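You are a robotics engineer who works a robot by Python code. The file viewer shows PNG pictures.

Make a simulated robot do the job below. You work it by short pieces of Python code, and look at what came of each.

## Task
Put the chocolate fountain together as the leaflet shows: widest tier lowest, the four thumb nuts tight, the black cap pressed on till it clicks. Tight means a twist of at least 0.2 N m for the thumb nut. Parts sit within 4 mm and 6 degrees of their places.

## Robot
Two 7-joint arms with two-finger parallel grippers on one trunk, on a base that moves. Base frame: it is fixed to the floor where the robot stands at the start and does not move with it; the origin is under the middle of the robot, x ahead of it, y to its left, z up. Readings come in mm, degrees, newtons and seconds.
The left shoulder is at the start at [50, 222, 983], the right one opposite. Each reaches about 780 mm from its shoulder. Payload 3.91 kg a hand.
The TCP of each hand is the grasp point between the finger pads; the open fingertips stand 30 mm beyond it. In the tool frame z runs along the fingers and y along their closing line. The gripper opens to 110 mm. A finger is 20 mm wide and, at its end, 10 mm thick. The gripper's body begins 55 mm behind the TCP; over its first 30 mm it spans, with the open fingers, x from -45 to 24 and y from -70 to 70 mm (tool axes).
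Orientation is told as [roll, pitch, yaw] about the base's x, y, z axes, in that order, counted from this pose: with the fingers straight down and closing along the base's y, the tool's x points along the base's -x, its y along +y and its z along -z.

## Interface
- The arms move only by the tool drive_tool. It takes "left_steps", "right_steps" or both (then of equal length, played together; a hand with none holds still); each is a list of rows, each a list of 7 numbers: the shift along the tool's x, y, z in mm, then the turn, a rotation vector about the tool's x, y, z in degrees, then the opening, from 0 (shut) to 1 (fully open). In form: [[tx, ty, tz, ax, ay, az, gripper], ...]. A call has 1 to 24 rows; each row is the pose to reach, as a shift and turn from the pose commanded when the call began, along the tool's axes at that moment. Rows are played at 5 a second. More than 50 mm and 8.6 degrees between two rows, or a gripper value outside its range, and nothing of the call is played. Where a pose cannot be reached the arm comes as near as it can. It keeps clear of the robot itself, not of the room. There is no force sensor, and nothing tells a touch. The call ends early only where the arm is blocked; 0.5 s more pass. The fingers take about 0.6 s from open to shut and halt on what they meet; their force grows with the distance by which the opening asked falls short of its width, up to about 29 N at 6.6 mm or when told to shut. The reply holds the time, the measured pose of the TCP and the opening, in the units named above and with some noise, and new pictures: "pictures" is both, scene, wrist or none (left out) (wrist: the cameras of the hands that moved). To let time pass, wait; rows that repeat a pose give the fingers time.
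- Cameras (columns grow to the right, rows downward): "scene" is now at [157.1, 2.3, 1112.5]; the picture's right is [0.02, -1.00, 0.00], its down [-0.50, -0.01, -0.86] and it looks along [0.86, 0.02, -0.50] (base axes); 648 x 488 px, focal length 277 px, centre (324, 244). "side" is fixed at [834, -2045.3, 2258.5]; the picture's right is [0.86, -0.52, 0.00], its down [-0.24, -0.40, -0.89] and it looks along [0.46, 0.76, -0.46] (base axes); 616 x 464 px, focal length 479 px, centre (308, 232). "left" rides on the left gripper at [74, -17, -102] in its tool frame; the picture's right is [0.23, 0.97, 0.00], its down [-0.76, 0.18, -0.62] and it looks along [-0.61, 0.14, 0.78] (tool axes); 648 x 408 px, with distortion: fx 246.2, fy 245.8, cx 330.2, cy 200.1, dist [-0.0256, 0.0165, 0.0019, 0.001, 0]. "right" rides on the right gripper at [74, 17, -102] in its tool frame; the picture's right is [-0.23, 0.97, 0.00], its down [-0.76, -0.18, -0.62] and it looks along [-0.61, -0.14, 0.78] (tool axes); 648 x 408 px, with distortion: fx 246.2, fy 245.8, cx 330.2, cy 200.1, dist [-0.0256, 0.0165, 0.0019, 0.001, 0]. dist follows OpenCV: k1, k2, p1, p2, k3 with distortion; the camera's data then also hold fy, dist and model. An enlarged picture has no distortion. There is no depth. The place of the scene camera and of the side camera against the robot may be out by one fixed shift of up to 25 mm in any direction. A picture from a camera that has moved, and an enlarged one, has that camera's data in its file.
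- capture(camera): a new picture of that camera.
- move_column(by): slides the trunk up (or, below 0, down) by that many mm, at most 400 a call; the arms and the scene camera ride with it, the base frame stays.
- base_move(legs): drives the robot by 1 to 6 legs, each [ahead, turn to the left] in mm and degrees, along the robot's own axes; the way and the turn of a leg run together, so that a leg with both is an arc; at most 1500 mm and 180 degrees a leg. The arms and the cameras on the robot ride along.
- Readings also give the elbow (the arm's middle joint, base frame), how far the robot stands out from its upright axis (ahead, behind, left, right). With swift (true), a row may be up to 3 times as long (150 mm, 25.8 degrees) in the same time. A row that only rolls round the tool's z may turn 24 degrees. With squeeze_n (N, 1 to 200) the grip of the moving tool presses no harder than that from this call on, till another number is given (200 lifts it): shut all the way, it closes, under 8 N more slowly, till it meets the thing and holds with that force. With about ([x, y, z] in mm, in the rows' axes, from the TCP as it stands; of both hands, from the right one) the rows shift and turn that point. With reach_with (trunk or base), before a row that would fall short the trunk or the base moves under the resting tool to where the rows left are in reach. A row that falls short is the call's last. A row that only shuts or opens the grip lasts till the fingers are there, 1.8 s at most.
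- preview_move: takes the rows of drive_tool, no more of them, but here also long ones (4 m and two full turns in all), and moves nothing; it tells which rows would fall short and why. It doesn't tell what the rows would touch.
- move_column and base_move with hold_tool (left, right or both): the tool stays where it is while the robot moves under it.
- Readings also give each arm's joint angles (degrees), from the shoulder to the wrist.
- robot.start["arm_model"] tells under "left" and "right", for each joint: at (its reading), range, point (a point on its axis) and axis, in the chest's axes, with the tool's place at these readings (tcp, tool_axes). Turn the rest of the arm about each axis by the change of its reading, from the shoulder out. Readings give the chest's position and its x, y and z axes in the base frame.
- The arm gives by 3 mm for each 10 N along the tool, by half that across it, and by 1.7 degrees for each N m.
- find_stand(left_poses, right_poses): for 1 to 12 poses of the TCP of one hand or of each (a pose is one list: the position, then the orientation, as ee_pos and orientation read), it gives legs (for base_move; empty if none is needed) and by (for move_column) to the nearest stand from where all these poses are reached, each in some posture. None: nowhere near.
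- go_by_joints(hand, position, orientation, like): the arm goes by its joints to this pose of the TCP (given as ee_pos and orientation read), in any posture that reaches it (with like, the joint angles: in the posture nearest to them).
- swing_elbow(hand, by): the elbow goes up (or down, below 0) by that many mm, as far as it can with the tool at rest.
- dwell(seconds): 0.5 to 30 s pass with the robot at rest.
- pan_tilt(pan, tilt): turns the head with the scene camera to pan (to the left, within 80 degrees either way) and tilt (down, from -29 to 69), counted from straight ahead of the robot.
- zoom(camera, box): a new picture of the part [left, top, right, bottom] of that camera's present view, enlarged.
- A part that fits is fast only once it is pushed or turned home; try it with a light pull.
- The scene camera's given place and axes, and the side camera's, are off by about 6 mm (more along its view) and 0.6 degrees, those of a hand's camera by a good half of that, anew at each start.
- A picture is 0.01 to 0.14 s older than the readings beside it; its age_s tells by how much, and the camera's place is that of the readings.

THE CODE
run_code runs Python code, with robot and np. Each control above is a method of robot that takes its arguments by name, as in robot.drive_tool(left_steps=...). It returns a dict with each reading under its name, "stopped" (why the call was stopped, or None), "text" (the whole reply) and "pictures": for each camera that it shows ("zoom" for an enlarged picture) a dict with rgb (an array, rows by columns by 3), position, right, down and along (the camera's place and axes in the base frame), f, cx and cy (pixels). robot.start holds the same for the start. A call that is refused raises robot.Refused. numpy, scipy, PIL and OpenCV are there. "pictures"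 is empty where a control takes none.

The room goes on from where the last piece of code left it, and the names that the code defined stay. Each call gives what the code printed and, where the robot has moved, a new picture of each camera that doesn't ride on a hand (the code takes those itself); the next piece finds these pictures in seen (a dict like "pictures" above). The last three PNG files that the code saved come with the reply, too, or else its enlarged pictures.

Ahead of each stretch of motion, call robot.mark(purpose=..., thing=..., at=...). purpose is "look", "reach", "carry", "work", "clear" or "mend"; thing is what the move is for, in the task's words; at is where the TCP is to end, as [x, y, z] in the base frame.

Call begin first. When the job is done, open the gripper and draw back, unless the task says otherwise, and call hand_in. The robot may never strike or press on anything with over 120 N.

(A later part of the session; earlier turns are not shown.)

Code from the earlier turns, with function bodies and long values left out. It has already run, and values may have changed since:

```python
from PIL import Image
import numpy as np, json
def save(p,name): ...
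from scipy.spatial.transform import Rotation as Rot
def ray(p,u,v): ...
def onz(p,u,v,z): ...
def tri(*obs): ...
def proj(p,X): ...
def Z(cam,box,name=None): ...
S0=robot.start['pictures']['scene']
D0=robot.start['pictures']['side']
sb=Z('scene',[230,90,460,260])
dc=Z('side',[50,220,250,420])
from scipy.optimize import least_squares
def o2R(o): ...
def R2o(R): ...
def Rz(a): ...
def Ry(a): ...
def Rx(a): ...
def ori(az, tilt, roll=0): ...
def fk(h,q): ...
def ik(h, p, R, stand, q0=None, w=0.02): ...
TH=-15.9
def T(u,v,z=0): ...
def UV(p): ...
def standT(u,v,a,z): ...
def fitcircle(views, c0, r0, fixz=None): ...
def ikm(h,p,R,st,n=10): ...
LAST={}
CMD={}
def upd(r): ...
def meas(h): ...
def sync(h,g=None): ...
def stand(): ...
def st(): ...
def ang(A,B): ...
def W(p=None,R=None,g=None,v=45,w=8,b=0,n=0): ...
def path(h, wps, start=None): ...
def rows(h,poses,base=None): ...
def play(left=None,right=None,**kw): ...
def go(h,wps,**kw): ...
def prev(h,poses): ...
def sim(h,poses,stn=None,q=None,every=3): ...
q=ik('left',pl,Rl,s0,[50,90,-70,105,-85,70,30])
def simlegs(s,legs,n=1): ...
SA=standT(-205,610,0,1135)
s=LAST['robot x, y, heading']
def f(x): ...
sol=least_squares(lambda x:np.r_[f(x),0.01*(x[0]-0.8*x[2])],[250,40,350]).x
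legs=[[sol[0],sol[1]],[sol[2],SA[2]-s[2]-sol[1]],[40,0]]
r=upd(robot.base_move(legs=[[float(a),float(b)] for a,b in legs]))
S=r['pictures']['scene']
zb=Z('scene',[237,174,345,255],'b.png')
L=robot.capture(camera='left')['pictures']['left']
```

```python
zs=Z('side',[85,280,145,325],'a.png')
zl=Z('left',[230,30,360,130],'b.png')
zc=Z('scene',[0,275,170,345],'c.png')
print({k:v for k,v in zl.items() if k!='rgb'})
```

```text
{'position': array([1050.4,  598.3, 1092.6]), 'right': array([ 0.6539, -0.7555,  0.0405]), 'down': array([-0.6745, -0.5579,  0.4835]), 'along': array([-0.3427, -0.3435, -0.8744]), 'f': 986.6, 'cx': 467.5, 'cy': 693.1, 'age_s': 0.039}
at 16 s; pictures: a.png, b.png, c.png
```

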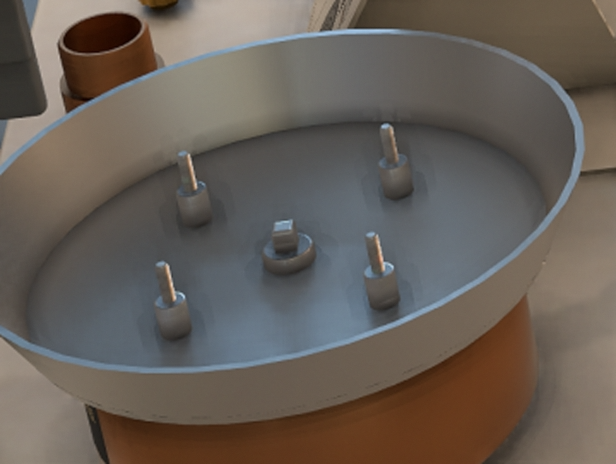

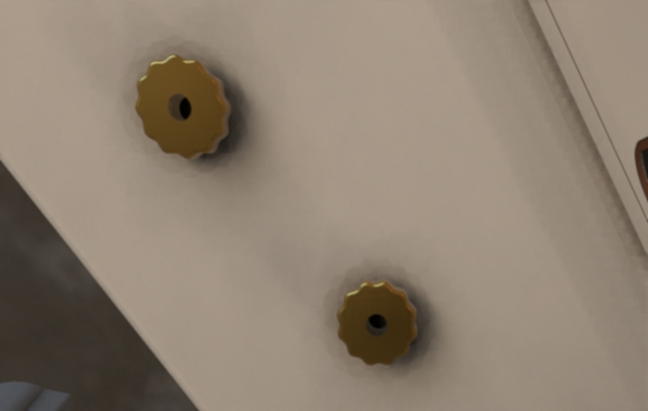

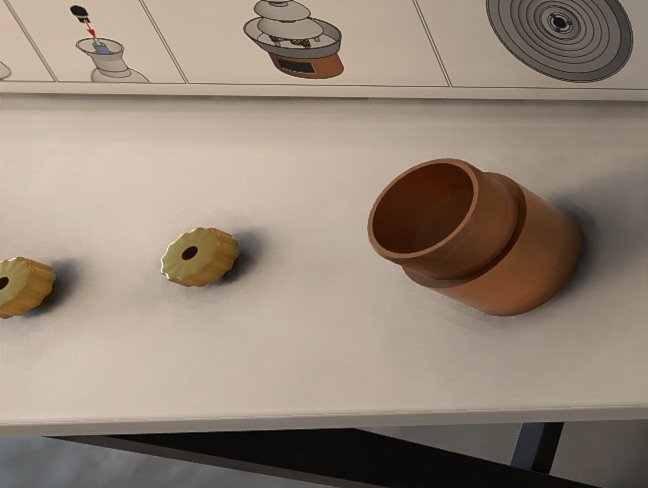

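```python
obs=dict(sBL=((zb,157,72),(zs,386,127)),sBR=((zb,489,63),(zs,372,235)),sFL=((zb,124,346),(zs,182,154)),sFR=((zb,495,337),(zs,162,264)),hub=((zb,326,240),(zs,284,224)))
for n,o in obs.items():
    x,e=tri(*o);print(n,x,UV(x),e)
for n,o in dict(bBL=((zb,172,122),(zs,393,162)),bBR=((zb,491,114),(zs,378,271)),bFL=((zb,141,388),(zs,191,189)),bFR=((zb,497,380),(zs,170,300)),hubdisc=((zb,331,268),(zs,288,246))).items():
    x,e=tri(*o);print(n,x,UV(x),e)
for n,o in dict(n2=((zc,190,253),(zl,377,322)),n1=((zc,2,284),(zl,180,107))).items():
    x,e=tri(*o);print(n,x,UV(x),e)
z1=Z('side',[85,255,135,292],'a.png')
z2=Z('side',[140,245,200,290],'b.png')
z3=Z('scene',[140,90,290,200],'c.png')
```

```text
sBL [1062.6  145.   878.5] [232.4 690.1 878.5] [1.7, 1.7]
sBR [1037.8   56.6  879. ] [232.8 598.3 879. ] [0.8, 0.8]
sFL [972.4 168.8 880.9] [139.2 688.3 880.9] [1.6, 1.6]
sFR [948.1  81.2 880.7] [139.8 597.4 880.7] [0.8, 0.8]
hub [1005.2  112.5  862.1] [186.1 643.1 862.1] [1.7, 1.7]
bBL [1062.3  144.4  858.3] [232.3 689.4 858.3] [1.5, 1.5]
bBR [1037.1   56.4  858.8] [232.2 597.9 858.8] [0.5, 0.5]
bFL [972.8 168.3 860.9] [139.7 687.9 860.9] [1.3, 1.3]
bFR [948.1  80.7 860.7] [139.9 596.9 860.7] [0.4, 0.4]
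hubdisc [1004.9  112.3  849.7] [185.9 642.8 849.7] [1.4, 1.4]
n2 [1007.7  570.1  731.7] [  63.2 1083.9  731.7] [10.2, 10.2]
n1 [1018.3  654.9  729.3] [  50.1 1168.3  729.3] [11.7, 11.7]
at 16 s; pictures: a.png, b.png, c.png
```

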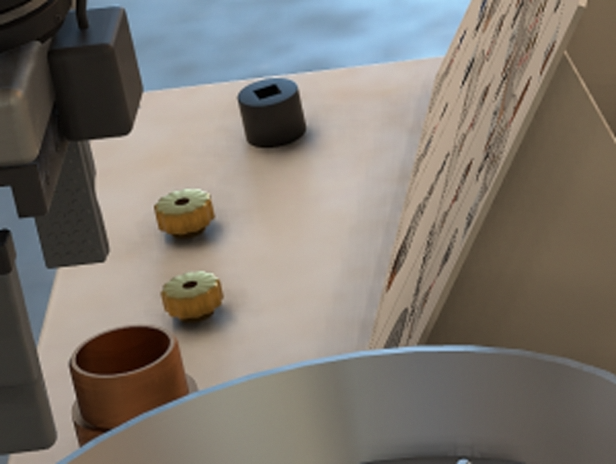

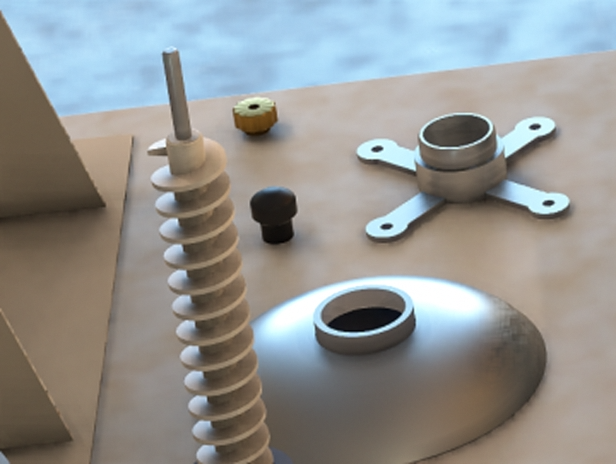

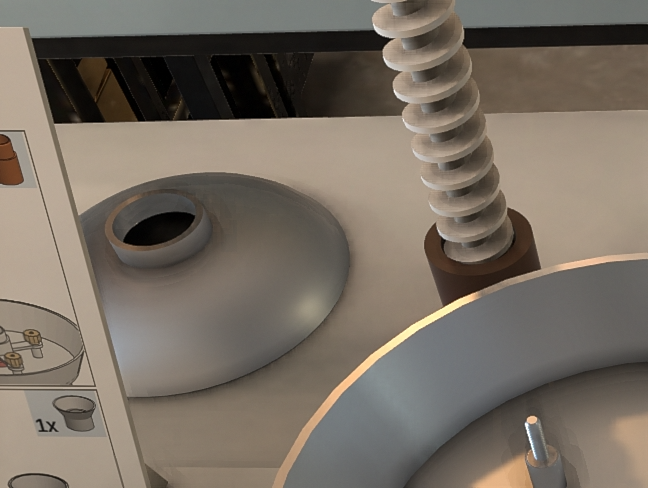

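```python
for z in (725,745,765): print(z,UV(onz(L,162,2,z)),UV(onz(L,290,165,z)),UV(onz(zl,377,322,z+18)),UV(onz(zl,180,107,z+18)))
print('scene edge',UV(onz(S,10,355,745)),UV(onz(S,640,337,745)))
print('scene nut',tri((zc,190,253),(z1,190,285)),tri((zc,2,284),(z1,181,202)))
zr=Z('scene',[190,135,390,300],'a.png')
zl2=Z('left',[500,215,648,375],'b.png')
zl3=Z('left',[325,160,405,235],'c.png')
```

```text
725 [ -19.3 1277.1  725. ] [ -20.  1033.2  725. ] [  55.1 1088.8  743. ] [  41.6 1171.5  743. ]
745 [ -13.  1268.7  745. ] [ -13.7 1038.1  745. ] [  57.5 1090.8  763. ] [  44.7 1168.7  763. ]
765 [  -6.7 1260.3  765. ] [  -7.3 1042.9  765. ] [  59.8 1092.7  783. ] [  47.8 1165.9  783. ]
scene edge [  -1.4 1094.   745. ] [ 10.1  70.9 745. ]
scene nut (array([1003.2,  543.2,  759.9]), [4.9, 4.9]) (array([1012.7,  620.6,  759.3]), [5.8, 5.8])
at 16 s; pictures: a.png, b.png, c.png
```

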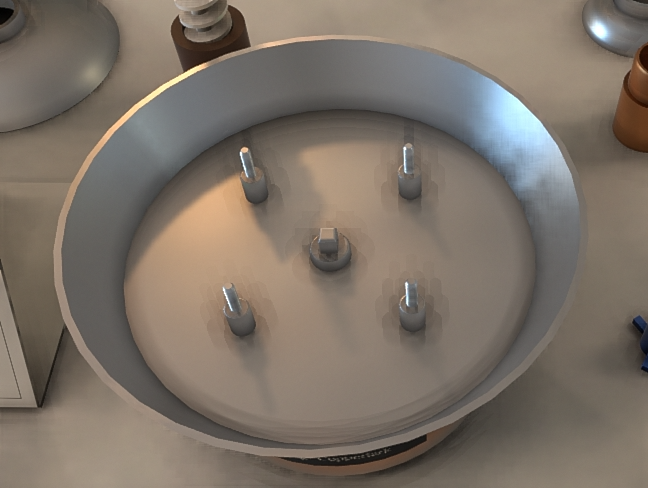

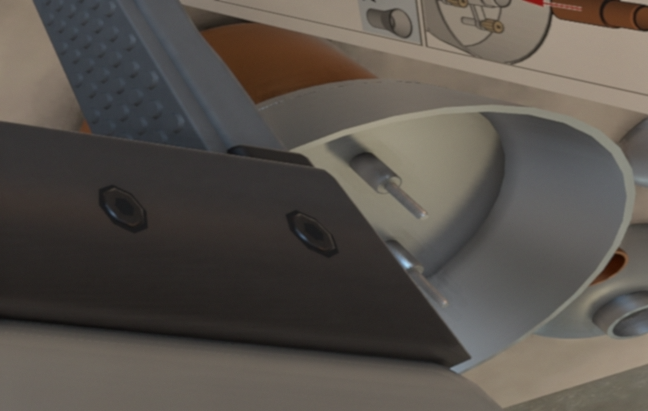

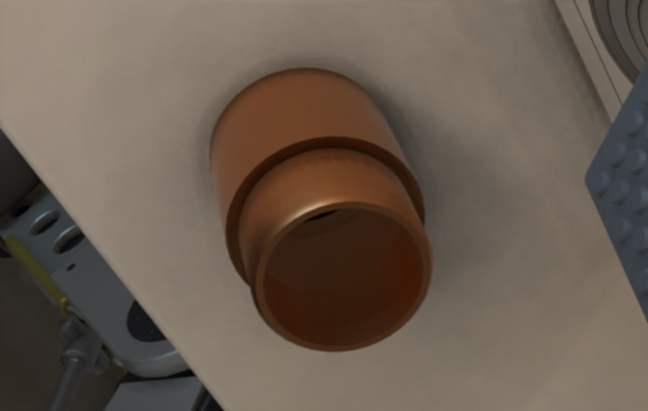

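```python
from scipy.ndimage import map_coordinates,gaussian_filter
from PIL import ImageDraw
CAL={c:np.zeros(6) for c in('scene','side','left','right')};CAL['shift']=np.zeros(3)
def tag(p,c):
    p['cam']=c
    if c in('left','right'): p['tcp']=meas(c)
    return p
for p_ in (S0,S,sb,zb,zc,z3,zr): p_['cam']='scene'
for p_ in (D0,dc,zs,z1,z2): p_['cam']='side'
for p_ in (L,zl,zl2,zl3): tag(p_,'left')
def Z(cam,box,name=None):
    p=tag(robot.zoom(camera=cam,box=[float(b) for b in box])['pictures']['zoom'],cam)
    if name: save(p,name)
    return p
def C(cam,name=None):
    p=tag(robot.capture(camera=cam)['pictures'][cam],cam)
    if name: save(p,name)
    return p
def cor(p,cal=None):
    cal=cal or CAL
    if p.get('cor'): return p
    c=cal[p['cam']];M=np.array([p['right'],p['down'],p['along']]).T
    U,_,Vt=np.linalg.svd(M);M=U@Vt
    q=dict(p);q['position']=np.array(p['position'])+M@c[:3]+(cal['shift'] if p['cam'] in('scene','side') else 0)
    M=M@Rot.from_rotvec(np.radians(c[3:])).as_matrix();q['right'],q['down'],q['along']=M.T;q['cor']=True
    return q
def ZP(cam,X,size,name=None):
    # zoom about a 3D point; size: picture height in mm at that point
    p=cor(C(cam));u,v=proj(p,X)[0];d=(np.array(X)-p['position'])@p['along'];H,Wd=p['rgb'].shape[:2]
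    hh=max(size/d*p['f'],H/6.)/2;hw=hh*Wd/H
    u=np.clip(u,hw,Wd-hw);v=np.clip(v,hh,H-hh)
    return Z(cam,[u-hw,v-hh,u+hw,v+hh],name)
def circ(c,r,n=72,ax=None):
    t=np.linspace(0,2*np.pi,n,endpoint=False);P=r*np.c_[np.cos(t),np.sin(t),0*t]
    if ax is not None: P=P@Rot.align_vectors([ax],[[0,0,1]])[0].as_matrix().T
    return np.array(c,float)+P
def over(p,name,circles=(),pts=(),lines=(),s=1.5):
    p=cor(p);im=Image.fromarray(p['rgb']);im=im.resize((int(im.width*s),int(im.height*s)),Image.BICUBIC);d=ImageDraw.Draw(im)
    for c in circles:
        for u,v in proj(p,circ(c[0],c[1],48,c[2] if len(c)>2 else None))*s: d.ellipse([u-1,v-1,u+1,v+1],fill=(0,255,0))
    for X in pts:
        u,v=proj(p,X)[0]*s;d.line([u-5,v,u+5,v],fill=(255,0,255));d.line([u,v-5,u,v+5],fill=(255,0,255))
    for A,B in lines:
        a,b=proj(p,[A,B])*s;d.line([*a,*b],fill=(0,255,255))
    im.save(name)
def edges(p,c,r,win,arc=None,sign=0,ax=None,n=90):
    P=circ(c,r,n,ax);uv=proj(p,P);tg=np.roll(uv,-1,0)-np.roll(uv,1,0);nn=np.c_[tg[:,1],-tg[:,0]];nn/=np.linalg.norm(nn,axis=1)[:,None]
    nn*=np.sign(np.sum(nn*(uv-uv.mean(0)),1))[:,None]
    im=gaussian_filter(p['rgb'].astype(float),(1,1,0));s=np.arange(-win,win+.01,.5);out=[];H,Wd=im.shape[:2]
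    for a,m in zip(uv,nn):
        th=np.degrees(np.arctan2(*(a-uv.mean(0))[::-1]))%360
        if arc is not None and not any((th-l)%360<=(h_-l)%360 for l,h_ in arc): continue
        q=a+s[:,None]*m
        if q.min()<1 or q[:,0].max()>Wd-2 or q[:,1].max()>H-2: continue
        pr=np.stack([map_coordinates(im[...,k],[q[:,1]-.5,q[:,0]-.5],order=1) for k in range(3)],1);g=np.gradient(pr,axis=0)
        e=np.linalg.norm(g,axis=1) if sign==0 else sign*g.sum(1)
        i=int(np.argmax(e))
        if 0<i<len(s)-1 and e[i]>0.8:
            dd=0.5*(e[i-1]-e[i+1])/(e[i-1]-2*e[i]+e[i+1]-1e-9);out.append(a+(s[i]+.5*dd)*m)
    return np.array(out)
def onzs(p,uv,z):
    uv=np.array(uv,float);d=np.array(p['along'])+((uv[:,0]-p['cx'])/p['f'])[:,None]*p['right']+((uv[:,1]-p['cy'])/p['f'])[:,None]*p['down']
    return p['position']+d*((z-p['position'][2])/d[:,2])[:,None]
def fitc(p,pts,z,refine=(4,2.5),arc=None,sign=0,r=None):
    # horizontal circle at height z from rough picture points, refined on edges
    p=cor(p);uv=np.array(pts,float)
    for k in range(len(refine)+1):
        X=onzs(p,uv,z)
        if k==0:
            A=np.c_[2*X[:,:2]-2*X[:,:2].mean(0),np.ones(len(X))];w=np.linalg.lstsq(A,((X[:,:2]-X[:,:2].mean(0))**2).sum(1),rcond=None)[0];x=np.r_[w[:2]+X[:,:2].mean(0),np.sqrt(w[2]+w[:2]@w[:2])]
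        s=least_squares(lambda x:np.hypot(*(X[:,:2]-x[:2]).T)-(r or x[2]),x,loss='cauchy',f_scale=0.25);x=s.x
        if r: x[2]=r
        if k<len(refine): uv=edges(p,[x[0],x[1],z],x[2],refine[k],arc,sign)
    return np.array([x[0],x[1],z]),float(x[2]),float(np.median(abs(s.fun)))
def cpix(p,pts,z,**k):
    c,r,e=fitc(p,pts,z,**k);pc=cor(p);u,v=proj(pc,c)[0];print('  circle',UV(c),'r',round(r,2),'err',round(e,2),'px',round(u,1),round(v,1));return (p,u,v)
OBS={};KN=[]
def ob(n,*os): OBS.setdefault(n,[]).extend(os)
PT={}
def ba(verbose=True,extra=None):
    names=[n for n in OBS if len(OBS[n])>1];cams=['scene','side','left','right']
    def unpack(x):
        cal={c:x[6*i:6*i+6] for i,c in enumerate(cams)};cal['shift']=x[24:27];return cal
    def res(x,det=False):
        cal=unpack(x);out=[];D={};cache={}
        def cc(p):
            if id(p) not in cache: cache[id(p)]=cor(p,cal)
            return cache[id(p)]
        pts={}
        def one(p,u,v,X):
            q=cc(p);d=(X-q['position'])@q['along'];e=(proj(q,X)[0]-(u,v))*d/q['f'];sg=np.hypot({'scene':.6,'side':.8}.get(p['cam'],.35),d/q['f']*0.8);return e,sg
        for n in names:
            A=np.zeros((3,3));b=np.zeros(3)
            for p,u,v in OBS[n]:
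                o,d=ray(cc(p),u,v);w_=1/({'scene':.7,'side':1.1}.get(p['cam'],.4))**2;M=(np.eye(3)-np.outer(d,d))*w_;A+=M;b+=M@o
            X=np.linalg.solve(A,b);pts[n]=X;D[n]=[]
            for p,u,v in OBS[n]:
                e,sg=one(p,u,v,X);out+=list(e/sg);D[n].append(p['cam'][:2]+':%.1f'%np.linalg.norm(e))
        for i,(p,u,v,X) in enumerate(KN):
            e,sg=one(p,u,v,np.array(X));out+=list(e/sg);D['k%d'%i]=[p['cam'][:2]+':%.1f'%np.linalg.norm(e)]
        if extra: out+=list(extra(cal,pts))
        for c in cams: out+=list(cal[c]/(np.array([4,4,6,.5,.5,.5]) if c in('scene','side') else np.array([2,2,3,.3,.3,.3])))
        out+=list(cal['shift']/14)
        return (D,pts) if det else np.array(out)
    x0=np.r_[np.concatenate([CAL[c] for c in cams]),CAL['shift']]
    s=least_squares(res,x0,diff_step=None,x_scale=1.0);CAL.update(unpack(s.x));D,pts=res(s.x,True);PT.update(pts)
    if verbose:
        for n in D: print(n,UV(pts[n]) if n in pts else '',' '.join(D[n]))
    print({k:v.round(2).tolist() for k,v in CAL.items()})
for n,o in obs.items(): ob(n,*o)
ob('sBL',(zl2,424,214));ob('sBR',(zl2,445,302))
ob('n2',(zc,190,253),(zl,377,322),(z1,190,285));ob('n1',(zc,2,284),(zl,180,107),(z1,181,202))
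ob('tubeL',cpix(zl3,[(255,290),(432,255),(330,203),(340,351),(270,238),(410,320)],818),cpix(zc,[(368,230),(480,190),(445,158),(405,263),(395,178),(462,238)],818),cpix(z1,[(70,360),(178,342),(130,325),(120,377)],818))
ob('hub',(sb,180,246));ob('augtop',(sb,163,26),(z2,171,50));ob('nut3',(z2,254,107))
ba()
```

```text
circle [ 55.4 947.1 818. ] r 21.23 err 0.06 px 343.3 279.3
  circle [ 59.  908.8 818. ] r 21.31 err 0.15 px 426.3 208.6
  circle [ 66.  918.1 818. ] r 19.25 err 0.1 px 122.8 350.3
sBL [225.4 714.9 885.4] sc:0.0 si:0.1 le:0.0
sBR [225.8 622.3 885.5] sc:0.1 si:0.2 le:0.0
sFL [132.  714.1 886.8] sc:0.2 si:0.5
sFR [132.5 621.9 886.3] sc:0.1 si:0.3
hub [178.8 668.  868.1] sc:0.3 si:0.5 sc:0.1
n2 [  57.7 1090.3  764. ] sc:0.2 le:0.0 si:0.2
n1 [  45.3 1167.8  764.2] sc:0.1 le:0.0 si:0.0
tubeL [ 55.2 947.3 818.8] le:0.0 sc:0.3 si:0.7
augtop [ 415.   773.8 1071.8] sc:0.0 si:0.0
{'scene': [-1.36, 1.75, -5.38, -0.49, -0.24, 0.54], 'side': [0.66, -0.61, 1.06, 0.01, -0.12, -0.29], 'left': [0.3, 0.17, 0.82, -0.01, -0.04, 0.17], 'right': [-0.0, -0.0, 0.0, 0.0, -0.0, -0.0], 'shift': [2.14, 22.19, 10.92]}
at 16 s; pictures: none, as the robot has not moved
```

```python
for z in (885,895,905):
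    cpix(zr,[(55,255),(585,225),(330,36),(320,457),(130,100),(520,100),(150,410)],z,refine=(3,2))
    cpix(zs,[(583,130),(380,30),(190,368),(60,125),(500,280),(20,330)],z,refine=(3,2))
for z in (835,845): cpix(zr,[(123,280),(537,260),(330,110),(180,165),(490,160),(180,400)],z,refine=(3,2))
zk=Z('side',[0,290,110,440]);s0=stand();Rb=Rz(s0[2]);o=np.array([s0[0],s0[1],0])
lines=[(o+Rb@[x,-170,450],o+Rb@[x,-170,900]) for x in (0,100,200)]+[(o+Rb@[-100,-170,z],o+Rb@[250,-170,z]) for z in (680,750)]
over(zk,'a.png',lines=lines)
zt_=ZP('side',T(404,593,755),70,'b.png')
```

```text
circle [178.5 669.5 885. ] r 139.55 err 0.29 px 321.5 213.9
  circle [182.4 671.6 885. ] r 138.82 err 0.52 px 285.2 190.4
  circle [170.3 668.  895. ] r 135.49 err 0.28 px 321.5 213.9
  circle [185.5 656.2 895. ] r 137.82 err 0.51 px 285.2 190.4
  circle [162.1 666.5 905. ] r 131.43 err 0.27 px 321.5 213.9
  circle [188.6 640.8 905. ] r 136.81 err 0.51 px 285.2 190.4
  circle [188.3 669.9 835. ] r 121.25 err 0.17 px 331.2 254.5
  circle [180.9 668.6 845. ] r 118.17 err 0.15 px 331.2 254.5
at 16 s; pictures: a.png, b.png
```

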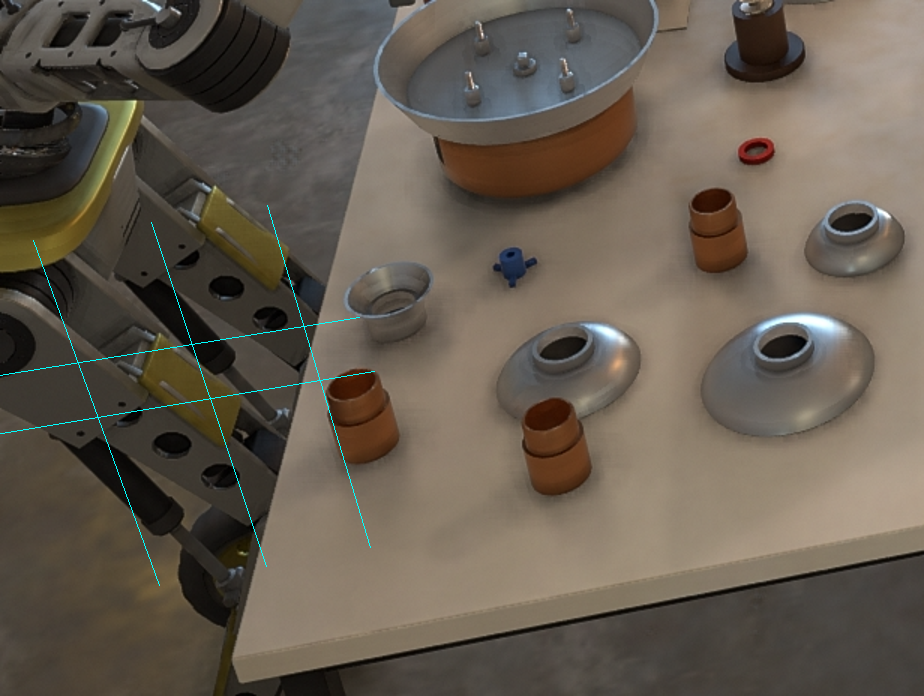

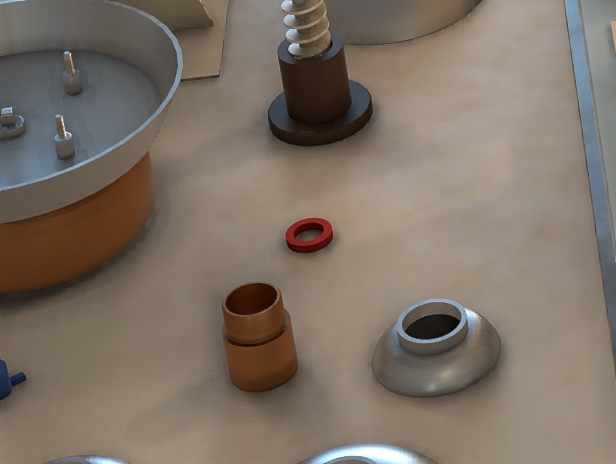

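```python
c,r_,e=fitc(zt_,[(286,236),(333,227),(310,218),(308,245)],757,refine=(2,));print('ring',UV(c),r_,e);RING=c
c=onz(cor(z1),266,92,775);print('coupling',UV(c));COUP=c
ob('ring',(zt_,309.5,231));ob('coup',(z1,266,92))
robot.mark(purpose='reach',thing='red seal ring',at=(RING+[0,0,110]).round().tolist())
upd(robot.base_move(legs=[[45,0]]));sync('left');sync('right');print(UV(LAST['chest position']))
Rring=ori(TH-10,12,180)
pre=RING+np.array([0,0,22])-Rring[:,2]*85
mid=T(300,500,1010)
pr=path('right',[W(mid,ori(TH+70,6,180),0.75,b=3),W(pre,Rring,0.6)])
Rc=ori(TH+90,15,180)
pl=path('left',[W(COUP+[0,0,8]-Rc[:,2]*85,Rc,0.55,n=12)])
print(len(pr),len(pl));sim('right',pr);sim('left',pl);prev('right',pr);prev('left',pl)
```

```text
ring [404.7 590.4 757. ] 18.807652745001636 0.09623950233391021
coupling [  77.8 1245.6  775. ]
[-175.7  596.  1135. ]
24 12
0 [ 107.   40.  -73.  105.  -68.  112. -100.] 0.0 el [  98.  195. 1212.] wr [ 203.  437. 1330.]
3 [106.  38. -78. 102. -71. 106. -79.] 0.0 el [ 106.  203. 1206.] wr [ 227.  446. 1299.]
6 [104.  36. -82.  99. -74. 100. -58.] 0.0 el [ 114.  211. 1197.] wr [ 250.  456. 1268.]
9 [102.  33. -86.  96. -77.  95. -36.] 0.0 el [ 124.  222. 1188.] wr [ 270.  467. 1237.]
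12 [ 99.  30. -89.  92. -81.  89. -14.] 0.0 el [ 135.  238. 1176.] wr [ 289.  481. 1204.]
15 [ 96.  25. -92.  87. -87.  83.   9.] 0.0 el [ 147.  261. 1162.] wr [ 303.  504. 1165.]
18 [ 92.  18. -95.  80. -93.  79.  33.] 0.0 el [ 160.  296. 1142.] wr [ 317.  537. 1121.]
21 [ 88.   9. -98.  68. -98.  75.  55.] 0.0 el [ 168.  342. 1120.] wr [ 334.  575. 1077.]
23 [  85.    1. -100.   56. -100.   74.   67.] 0.0 el [ 168.  382. 1103.] wr [ 349.  600. 1048.]
0 [ 54. 113. -60. 122. -90.  75.  62.] 0.0 el [-195. 1098. 1202.] wr [  87. 1058. 1157.]
3 [ 52. 114. -66. 117. -93.  70.  69.] 0.0 el [-195. 1098. 1204.] wr [  83. 1088. 1127.]
6 [ 50. 112. -71. 111. -96.  65.  76.] 0.0 el [-189. 1100. 1201.] wr [  79. 1120. 1098.]
9 [ 49. 110. -75. 103. -98.  62.  84.] 0.0 el [-177. 1105. 1193.] wr [  78. 1152. 1068.]
11 [ 48. 107. -78.  97. -98.  60.  88.] 0.0 el [-168. 1108. 1184.] wr [  78. 1174. 1049.]
right hand would fall short: row 23, 24 (row 23: joint 7 at its end (1 is at the shoulder); short by 8.0 mm and 136.0 degrees; another posture of the arm reaches the last pose; with reach_with the robot looks for a place from which the rows are in reach)
every row is in reach
at 17 s; pictures: scene, side
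```

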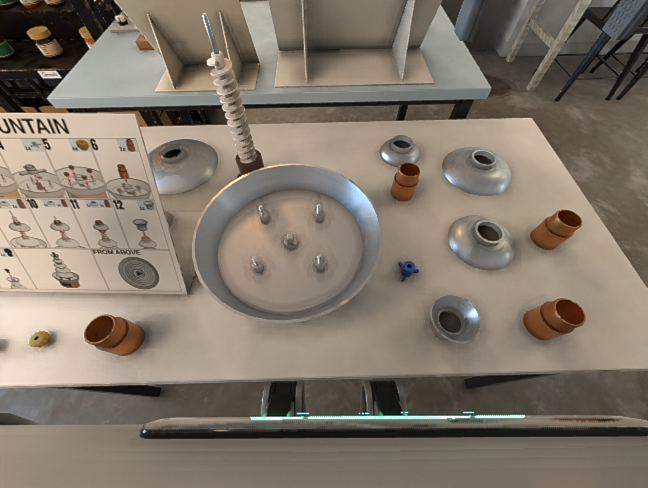

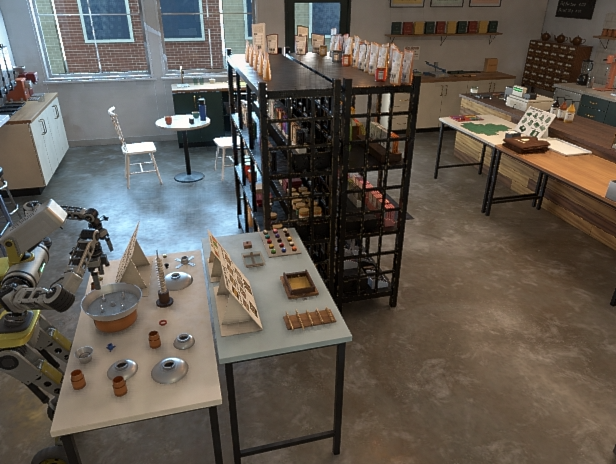

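```python
def rows(h,poses,base=None):
    p0,R0,_=base or CMD[h];out=[];last=np.zeros(3)
    for p,R,g in poses:
        rv=np.degrees(Rot.from_matrix(R0.T@R).as_rotvec());n=np.linalg.norm(rv)
        if n>1e-6: rv=min([rv*(n+k*360)/n for k in(-1,0,1)],key=lambda a:np.linalg.norm(a-last))
        last=rv;out.append([*map(float,R0.T@(p-p0)),*map(float,rv),float(np.clip(g,0,1))])
    return out
t=robot.preview_move(right_steps=rows('right',pr))['text'];print(t)
if t.startswith('every'):
    robot.mark(purpose='reach',thing='red seal ring (right hand) and coupling (left hand)',at=pre.round().tolist())
    r=play(left=pl,right=pr);st()
    Rp=C('right','a.png');zr1=ZP('right',RING,60,'b.png');zl1=ZP('left',COUP,60,'c.png')
```

```text
every row is in reach
left [1061.1, 698.2, 865.8] uv [  79.4 1221.7] [0.0, 15.3, -105.8] w 60.9 q [46.8, 107.6, -76.7, 97.4, -98.0, 59.1, 88.6] elb [-166. 1105. 1186.] dev [ 1.  -2.3  0.7] [ 0.3 -0.1  0.1]
right [1184.3, 10.2, 862.9] uv [386.4 593.8] [0.0, 11.9, 154.0] w 66.4 q [91.5, -0.9, -113.5, 56.3, -86.9, 66.6, 68.0] elb [ 169.  389. 1134.] dev [-0.8  0.5  0.8] [ 0.   0.1 -0.1]
t 22.3 base [644.5, 167.0, -16.6] chest [644.0, 166.2, 1135.5] head [0.0, 57.9]
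at 22 s; pictures: scene, side, a.png, b.png, c.png
```

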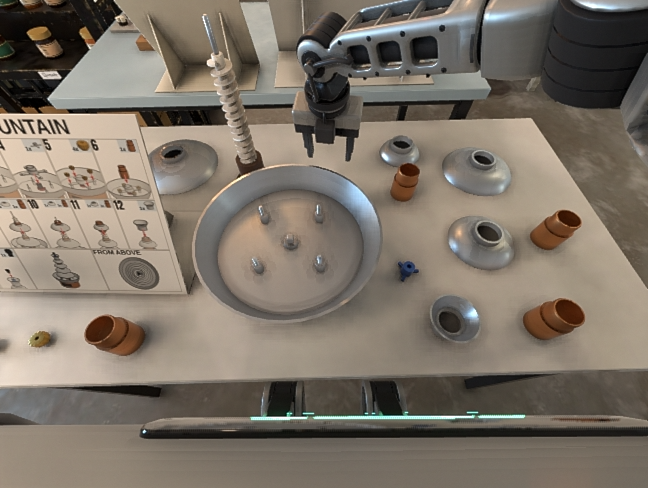

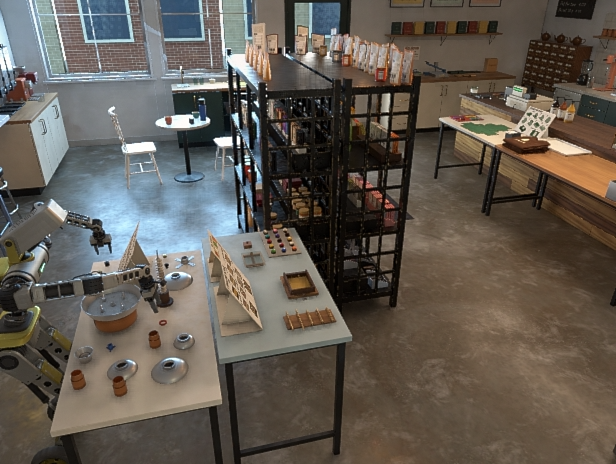

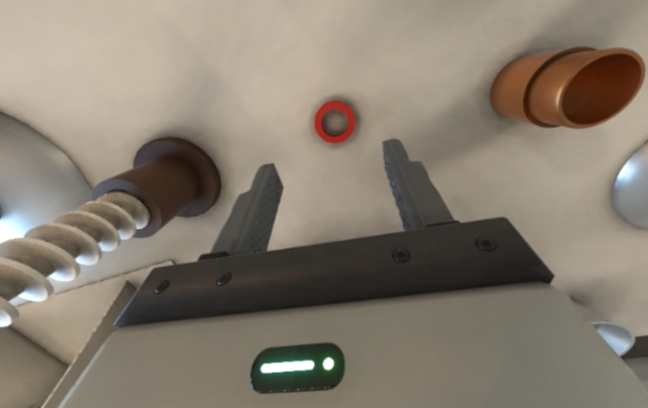

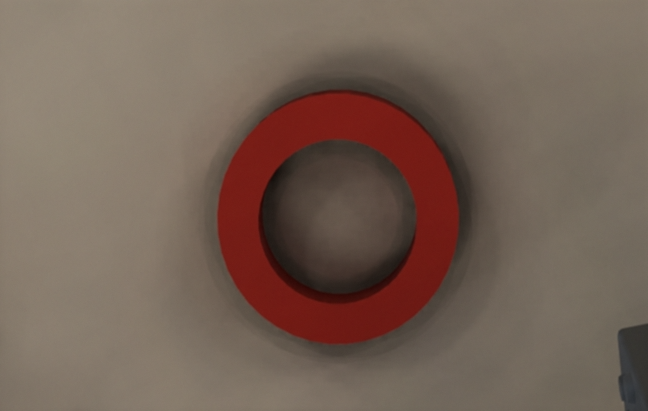

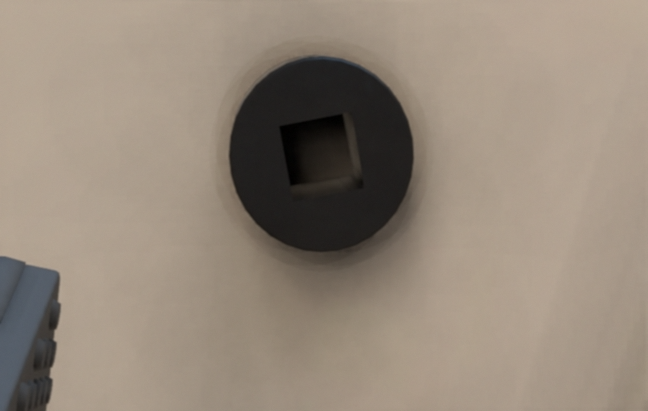

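```python
def tl(p,X):
    a,R=p['tcp'];return a+np.array(X,float)@R.T
def fingerlines(p,w):
    out=[]
    for s in(-1,1):
        y=s*w/2;c=[tl(p,[x,y,z]) for x,z in((10,-20),(10,30),(-10,30),(-10,-20))];out+=list(zip(c,c[1:]))
        out.append((tl(p,[10,y,30]),tl(p,[10,y+s*10,30])))
    return out
fr=Z('right',[230,115,430,241]);over(fr,'a.png',lines=fingerlines(fr,LAST['right_width']))
fs=ZP('scene',meas('right')[0],110);fs['tcp']=meas('right');over(fs,'b.png',lines=fingerlines(fs,LAST['right_width']))
fl=Z('left',[230,115,430,241]);over(fl,'c.png',lines=fingerlines(fl,LAST['left_width']))
```

```text
at 22 s; pictures: a.png, b.png, c.png
```

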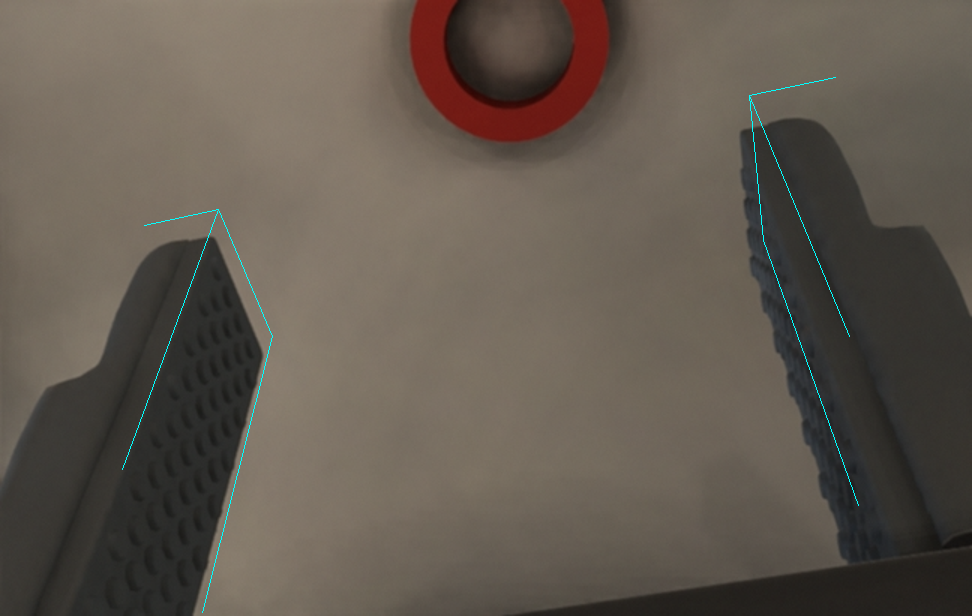

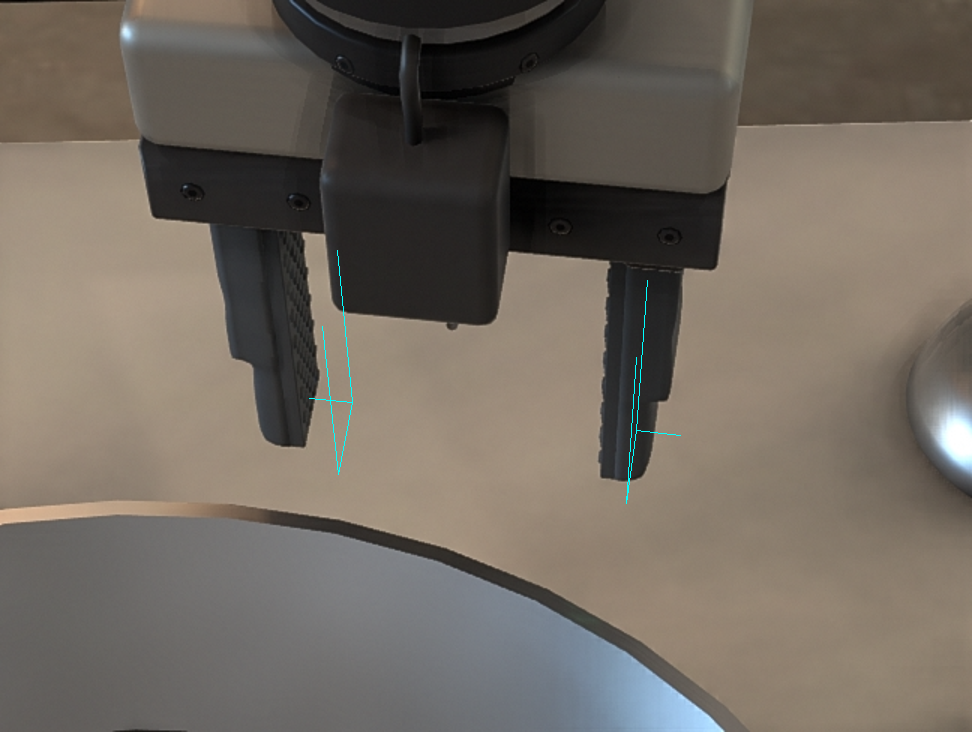

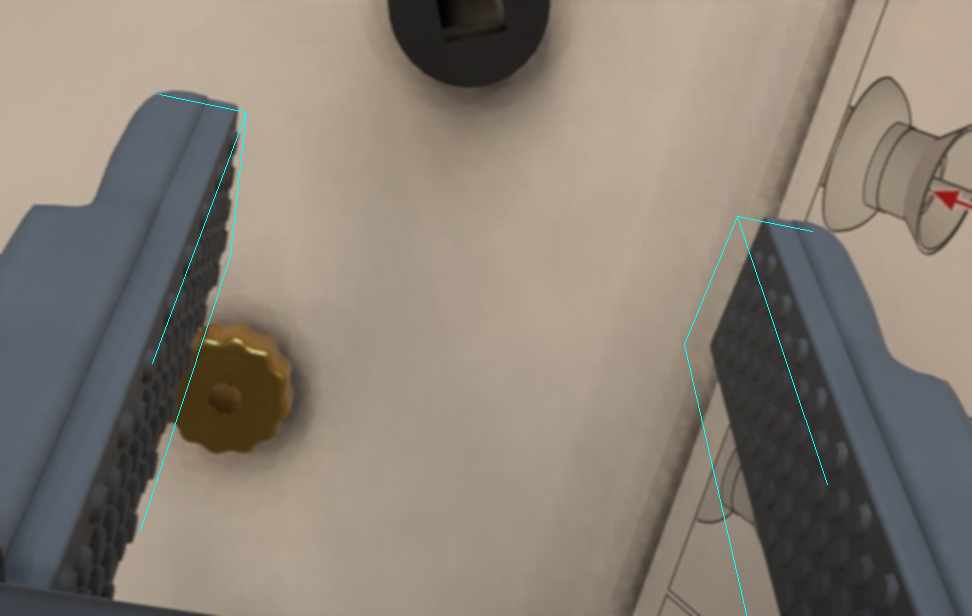

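```python
FO=[];CAL['fin']=np.array([9.7,0.5,30.])
def fo(p,w,sx,sy,u,v,s=1.5): FO.append((p,w,sx,sy,u/s,v/s))
wr,wl=LAST['right_width'],LAST['left_width']
fo(fr,wr,1,-1,214,237);fo(fr,wr,-1,-1,263,355);fo(fr,wr,1,1,740,131)
fo(fl,wl,1,-1,239,107);fo(fl,wl,1,1,765,219);fo(fl,wl,-1,1,711,346)
fo(fs,wr,-1,-1,305,447);fo(fs,wr,1,-1,319,375);fo(fs,wr,-1,1,601,477)
SG={'scene':.7,'side':1.0,'left':.35,'right':.35}
def ba(verbose=True):
    names=[n for n in OBS if len(OBS[n])>1];cams=['scene','side','left','right']
    def unpack(x):
        cal={c:x[6*i:6*i+6] for i,c in enumerate(cams)};cal['shift']=x[24:27];cal['fin']=x[27:30];return cal
    def res(x,det=False):
        cal=unpack(x);out=[];D={};cache={};pts={}
        def cc(p):
            if id(p) not in cache: cache[id(p)]=cor(p,cal)
            return cache[id(p)]
        def one(p,u,v,X):
            q=cc(p);d=(X-q['position'])@q['along'];return (proj(q,X)[0]-(u,v))*d/q['f']
        def sg(p): return SG[p['cam']]*p.get('loose',1)
        for n in names:
            A=np.zeros((3,3));b=np.zeros(3)
            for p,u,v in OBS[n]:
                o,d=ray(cc(p),u,v);M=(np.eye(3)-np.outer(d,d))/sg(p)**2;A+=M;b+=M@o
            X=np.linalg.solve(A,b);pts[n]=X;D[n]=[]
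            for p,u,v in OBS[n]:
                e=one(p,u,v,X);out+=list(e/sg(p));D[n].append(p['cam'][:2]+':%.1f'%np.linalg.norm(e))
        D['fing']=[]
        for p,w,sx,sy,u,v in FO:
            f_=cal['fin'];e=one(p,u,v,tl(p,[sx*f_[0],sy*(w/2+f_[1]),f_[2]]));out+=list(e/(0.2 if p['cam'] in('left','right') else sg(p)));D['fing'].append(p['cam'][:2]+':%.1f'%np.linalg.norm(e))
        for c in cams: out+=list(cal[c]/(np.array([4,4,6,.5,.5,.5]) if c in('scene','side') else np.array([2,2,3,.3,.3,.3])))
        out+=list(cal['shift']/14)+list((cal['fin']-[9.7,.5,30])/[.6,.5,.5])
        return (D,pts) if det else np.array(out)
    x0=np.r_[np.concatenate([CAL[c] for c in cams]),CAL['shift'],CAL['fin']]
    s=least_squares(res,x0,loss='soft_l1',f_scale=2);CAL.update(unpack(s.x));D,pts=res(s.x,True);PT.update(pts)
    for n in D:
        if verbose is True or (verbose and n in verbose): print(n,UV(pts[n]) if n in pts else '',' '.join(D[n]))
    print({k:v.round(2).tolist() for k,v in CAL.items()})
sb['loose']=1.5
ob('ring',cpix(zr1,[(218,218),(459,218),(338,344),(338,95),(255,128)],757,arc=[(330,210)]))
print('inner');cpix(zr1,[(259,220),(417,220),(338,139),(280,165),(395,165)],757,arc=[(190,350)])
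ob('coup',cpix(zl1,[(230,155),(413,155),(321,251),(321,58)],775))
zA=Z('right',[520,30,648,140],'a.png');zA2=ZP('scene',T(370,434,815),70,'b.png')
zl4=ZP('left',PT['n1'],50,'c.png')
print(zA['rgb'].shape)
```

```text
circle [401.7 589.5 757. ] r 17.98 err 0.01 px 337.7 223.7
inner
  circle [401.7 589.5 757. ] r 11.79 err 0.01 px 337.5 223.4
  circle [  75.9 1252.3  775. ] r 13.51 err 0.02 px 321.8 157.0
(411, 648, 3)
at 22 s; pictures: a.png, b.png, c.png
```

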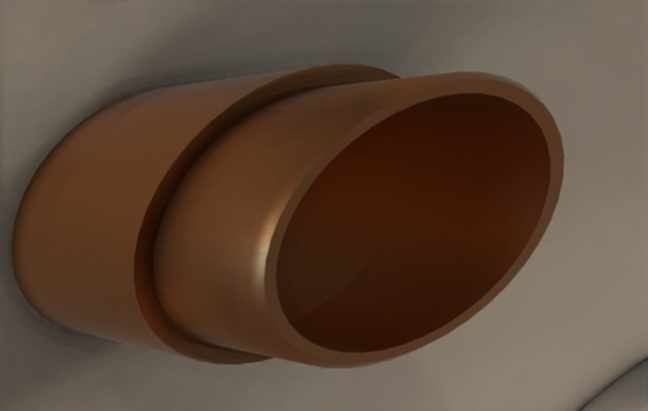

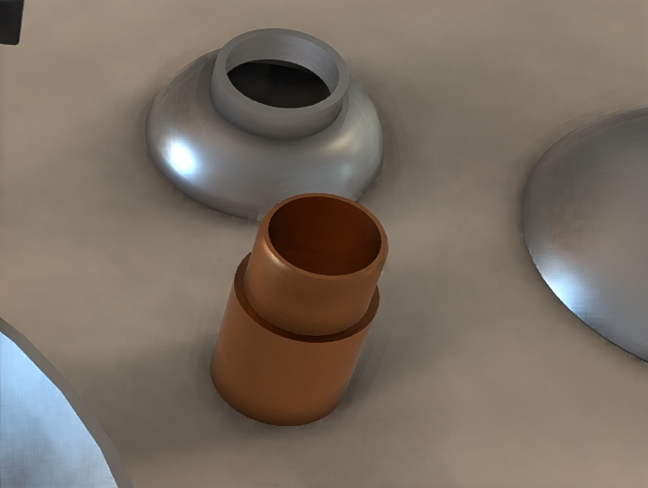

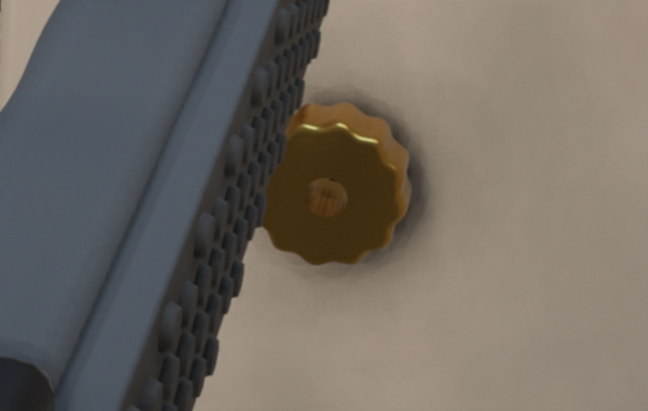

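```python
ob('n1',(zl4,326.5,197.5))
ob('tubeA',cpix(zA,[(277,275),(550,165),(470,93),(345,352),(340,155),(480,290)],818,refine=(3,2)),cpix(zA2,[(268,230),(381,242),(318,197),(330,275)],818,refine=(3,2)),cpix(zt_,[(225,303),(280,294),(255,283),(248,316)],818,refine=(2,)))
zb2=ZP('scene',PT['hub'],130,'a.png')
ba()
```

```text
circle [368.8 437.1 818. ] r 18.42 err 0.04 px 409.2 230.6
  circle [371.  434.4 818. ] r 19.27 err 0.03 px 324.7 235.4
  circle [370.3 433.3 818. ] r 19.22 err 0.09 px 251.5 298.7
sBL [224.5 709.3 878.6] sc:0.0 si:0.2 le:0.0
sBR [224.7 616.1 878.8] sc:0.1 si:0.2 le:0.0
sFL [130.8 708.8 879.8] sc:0.2 si:0.4
sFR [131.1 615.8 879.5] sc:0.0 si:0.1
hub [177.7 662.  861.3] sc:0.4 si:0.6 sc:0.4
n2 [  56.6 1088.8  755.3] sc:0.3 le:0.0 si:0.2
n1 [  44.4 1167.   755.6] sc:0.1 le:0.2 si:0.4 le:0.3
tubeL [ 53.6 944.7 810.7] le:0.1 sc:0.6 si:0.9
augtop [ 414.7  767.  1065.3] sc:0.1 si:0.1
ring [403.8 588.  747.8] si:0.3 ri:0.0
coup [  76.  1250.5  763. ] si:0.2 le:0.0
tubeA [369.4 426.6 811.2] ri:0.1 sc:0.2 si:0.5
fing  ri:0.1 ri:0.0 ri:0.2 le:0.2 le:0.1 le:0.0 sc:0.2 sc:0.6 sc:0.2
{'scene': [-2.96, 0.07, -6.67, -0.65, -0.13, 0.63], 'side': [0.79, 0.93, -1.18, 0.0, -0.04, -0.18], 'left': [-1.82, -0.09, 6.96, 0.22, 0.2, 0.41], 'right': [1.06, -2.28, -4.47, 0.1, 0.04, -0.29], 'shift': [-2.87, 16.41, 5.58], 'fin': [9.57, 0.85, 29.98]}
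at 22 s; pictures: a.png
```

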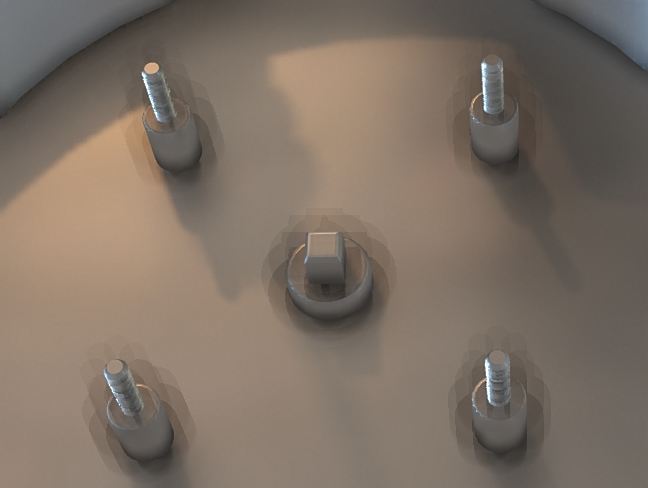

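```python
def fitzr(views,c,z0,r0,win=(4,2),fixr=False,free=False):
    # views: (pic,arc,sign); circle about a known upright axis c
    x=np.array([z0,r0,0,0.])
    for w in win:
        E=[(cor(p),edges(cor(p),[c[0]+x[2],c[1]+x[3],x[0]],x[1],w,arc,sg,n=120)) for p,arc,sg in views]
        def f(y): return np.r_[np.concatenate([np.hypot(*(onzs(p,e,y[0])[:,:2]-c[:2]-y[2:]).T)-y[1] for p,e in E]),(100 if fixr else 0)*(y[1]-r0),(0.01 if free else 100)*y[2:]]
        s=least_squares(f,x,loss='cauchy',f_scale=.2);x=s.x
    print('  z %.2f r %.2f'%(x[0],x[1]),'off',x[2:].round(2),'err %.2f'%np.median(abs(s.fun)),len(s.fun));return x
def zr_from(p,c,uvs):
    # height and radius of points on a circle about axis c, from rough picture points
    p=cor(p);s=least_squares(lambda y:np.hypot(*(onzs(p,uvs,y[0])[:,:2]-c[:2]).T)-y[1],[c[2],20]);return s.x.round(2)
cA=PT['tubeA']
print('bottom',zr_from(zA,cA,[(12,245),(45,155),(25,298),(70,328),(110,106)]),zr_from(zA2,cA,[(210,368),(285,426),(235,408),(330,411)]))
print('shoulder',zr_from(zA,cA,[(134,265),(335,64),(215,122),(230,365),(160,338)]),zr_from(zA2,cA,[(234,285),(380,300),(312,342),(255,321)]))
a=fitzr([(zA,[(110,230)],0),(zA2,[(30,170)],0)],cA,740,25)
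b=fitzr([(zA,[(100,290)],0),(zA2,[(0,180)],0)],cA,785,25)
b2=fitzr([(zA,[(120,260)],0),(zA2,[(20,160)],0)],cA,b[0],22.3,win=(3,2))
i=fitzr([(zA,None,0),(zA2,None,0)],cA,811,20,win=(3,2))
over(zA,'a.png',circles=[([*cA[:2],x[0]],x[1]) for x in(a,b,b2,i)])
cR=PT['ring'];o=fitzr([(zr1,[(330,210)],0)],cR,747.8,18.8);i=fitzr([(zr1,[(190,350)],0)],cR,747.8,12.3);bt=fitzr([(zr1,[(40,140)],1)],cR,740,i[1],fixr=True);fitzr([(zr1,[(40,140)],-1)],cR,740,i[1],fixr=True)
cC=PT['coup'];fitzr([(zl1,None,0)],cC,763,14)
q=np.array([UV(onz(cor(zl1),u,v,cC[2])) for u,v in[(279.5,126),(351,112),(364,187),(292,200)]]);print(q,q.mean(0));e=np.roll(q,-1,0)-q;print(np.linalg.norm(e,axis=1),np.degrees(np.arctan2(e[:,1],e[:,0]))%90)
print('coupling bottom',zr_from(z1,cC,[(244,134),(275,147),(305,128)]))
cH=PT['hub'];print('hub disc top',zr_from(zb2,cH,[(286,270),(371,268),(329,302),(300,245),(355,243)]),'bottom',zr_from(zb2,cH,[(290,295),(330,320),(370,292)]))
```

```text
bottom [981.91 154.71] [740.23  25.64]
shoulder [785.83  25.97] [785.52  26.02]
  z 739.58 r 25.56 off [-0. -0.] err 0.10 80
  z 785.22 r 25.91 off [-0.  0.] err 0.05 126
  z 785.07 r 22.32 off [-0. -0.] err 0.05 86
  z 811.20 r 19.44 off [0. 0.] err 0.08 241
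  z 747.85 r 18.95 off [-0. -0.] err 0.02 83
  z 747.86 r 12.44 off [0. 0.] err 0.01 56
Traceback (most recent call last):
  File "code26", line 21, in <module>
    cR=PT['ring'];o=fitzr([(zr1,[(330,210)],0)],cR,747.8,18.8);i=fitzr([(zr1,[(190,350)],0)],cR,747.8,12.3);bt=fitzr([(zr1,[(40,140)],1)],cR,740,i[1],fixr=True);fitzr([(zr1,[(40,140)],-1)],cR,740,i[1],fixr=True)
                                                                                                               ~~~~~^^^^^^^^^^^^^^^^^^^^^^^^^^^^^^^^^^^^^^^^^^^^
  File "code26", line 8, in fitzr
    s=least_squares(f,x,loss='cauchy',f_scale=.2);x=s.x
  File "code26", line 7, in f
    def f(y): return np.r_[np.concatenate([np.hypot(*(onzs(p,e,y[0])[:,:2]-c[:2]-y[2:]).T)-y[1] for p,e in E]),(100 if fixr else 0)*(y[1]-r0),(0.01 if free else 100)*y[2:]]
                                                      ~~~~^^^^^^^^^^
  File "code19", line 63, in onzs
    uv=np.array(uv,float);d=np.array(p['along'])+((uv[:,0]-p['cx'])/p['f'])[:,None]*p['right']+((uv[:,1]-p['cy'])/p['f'])[:,None]*p['down']
                                                   ~~^^^^^
IndexError: too many indices for array: array is 1-dimensional, but 2 were indexed
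at 22 s; pictures: a.png
```

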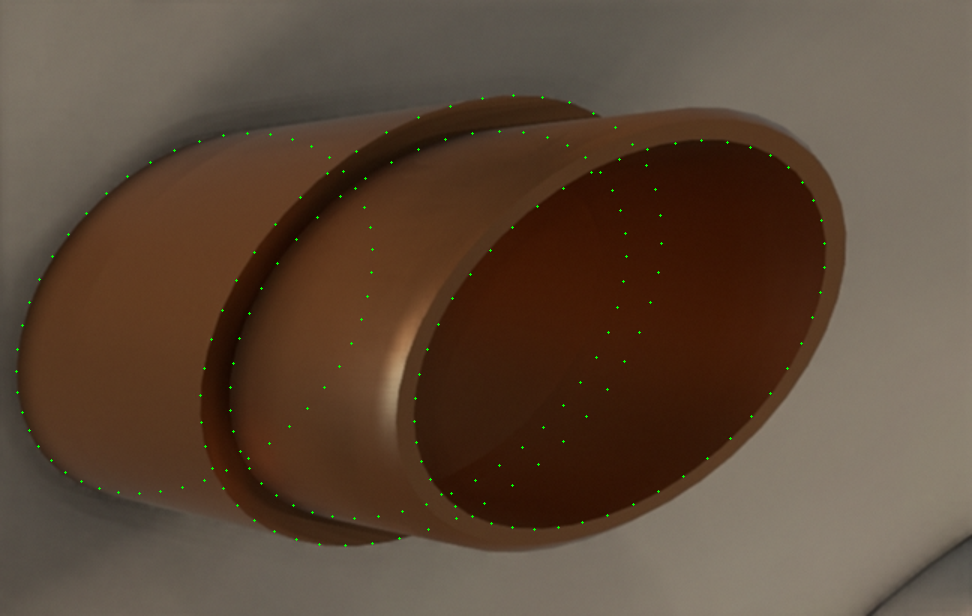

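```python
pc=cor(zr1)
for z in (738,739,740,741,742): print(z,round(np.hypot(*(onz(pc,338,294,z)[:2]-cR[:2])),2),round(np.hypot(*(onz(pc,338,89.5,z)[:2]-cR[:2])),2))
cC=PT['coup'];fitzr([(zl1,None,0)],cC,763,14)
q=np.array([UV(onz(cor(zl1),u,v,cC[2])) for u,v in[(279.5,126),(351,112),(364,187),(292,200)]]);print(q,q.mean(0));e=np.roll(q,-1,0)-q;print(np.linalg.norm(e,axis=1),np.degrees(np.arctan2(e[:,1],e[:,0]))%90)
print('coupling bottom',zr_from(z1,cC,[(244,134),(275,147),(305,128)]))
cH=PT['hub'];print('hub disc top',zr_from(zb2,cH,[(286,270),(371,268),(329,302),(300,245),(355,243)]),'bottom',zr_from(zb2,cH,[(290,295),(330,320),(370,292)]))
print(UV(onz(cor(zb2),324,244,cH[2])))
zc1=ZP('left',cC,30,'a.png');zc2=ZP('side',cC,30,'b.png');zh=Z('scene',[275,230,305,253],'c.png')
```

```text
738 12.98 18.8
739 12.77 18.87
740 12.57 18.95
741 12.36 19.03
742 12.15 19.11
  z 763.11 r 13.90 off [0. 0.] err 0.02 123
[[  69.  1253.4  763. ]
 [  79.  1257.6  763. ]
 [  83.3 1247.6  763. ]
 [  72.9 1243.5  763. ]] [  76.05  1250.525  763.   ]
[10.84619749 10.8853112  11.17899817 10.64048871] [22.78240573 23.26770481 21.51588471 21.50143432]
coupling bottom [739.82  14.44]
hub disc top [848.61  11.26] bottom [841.24  11.97]
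[177.2 662.3 861.3]
at 22 s; pictures: a.png, b.png, c.png
```

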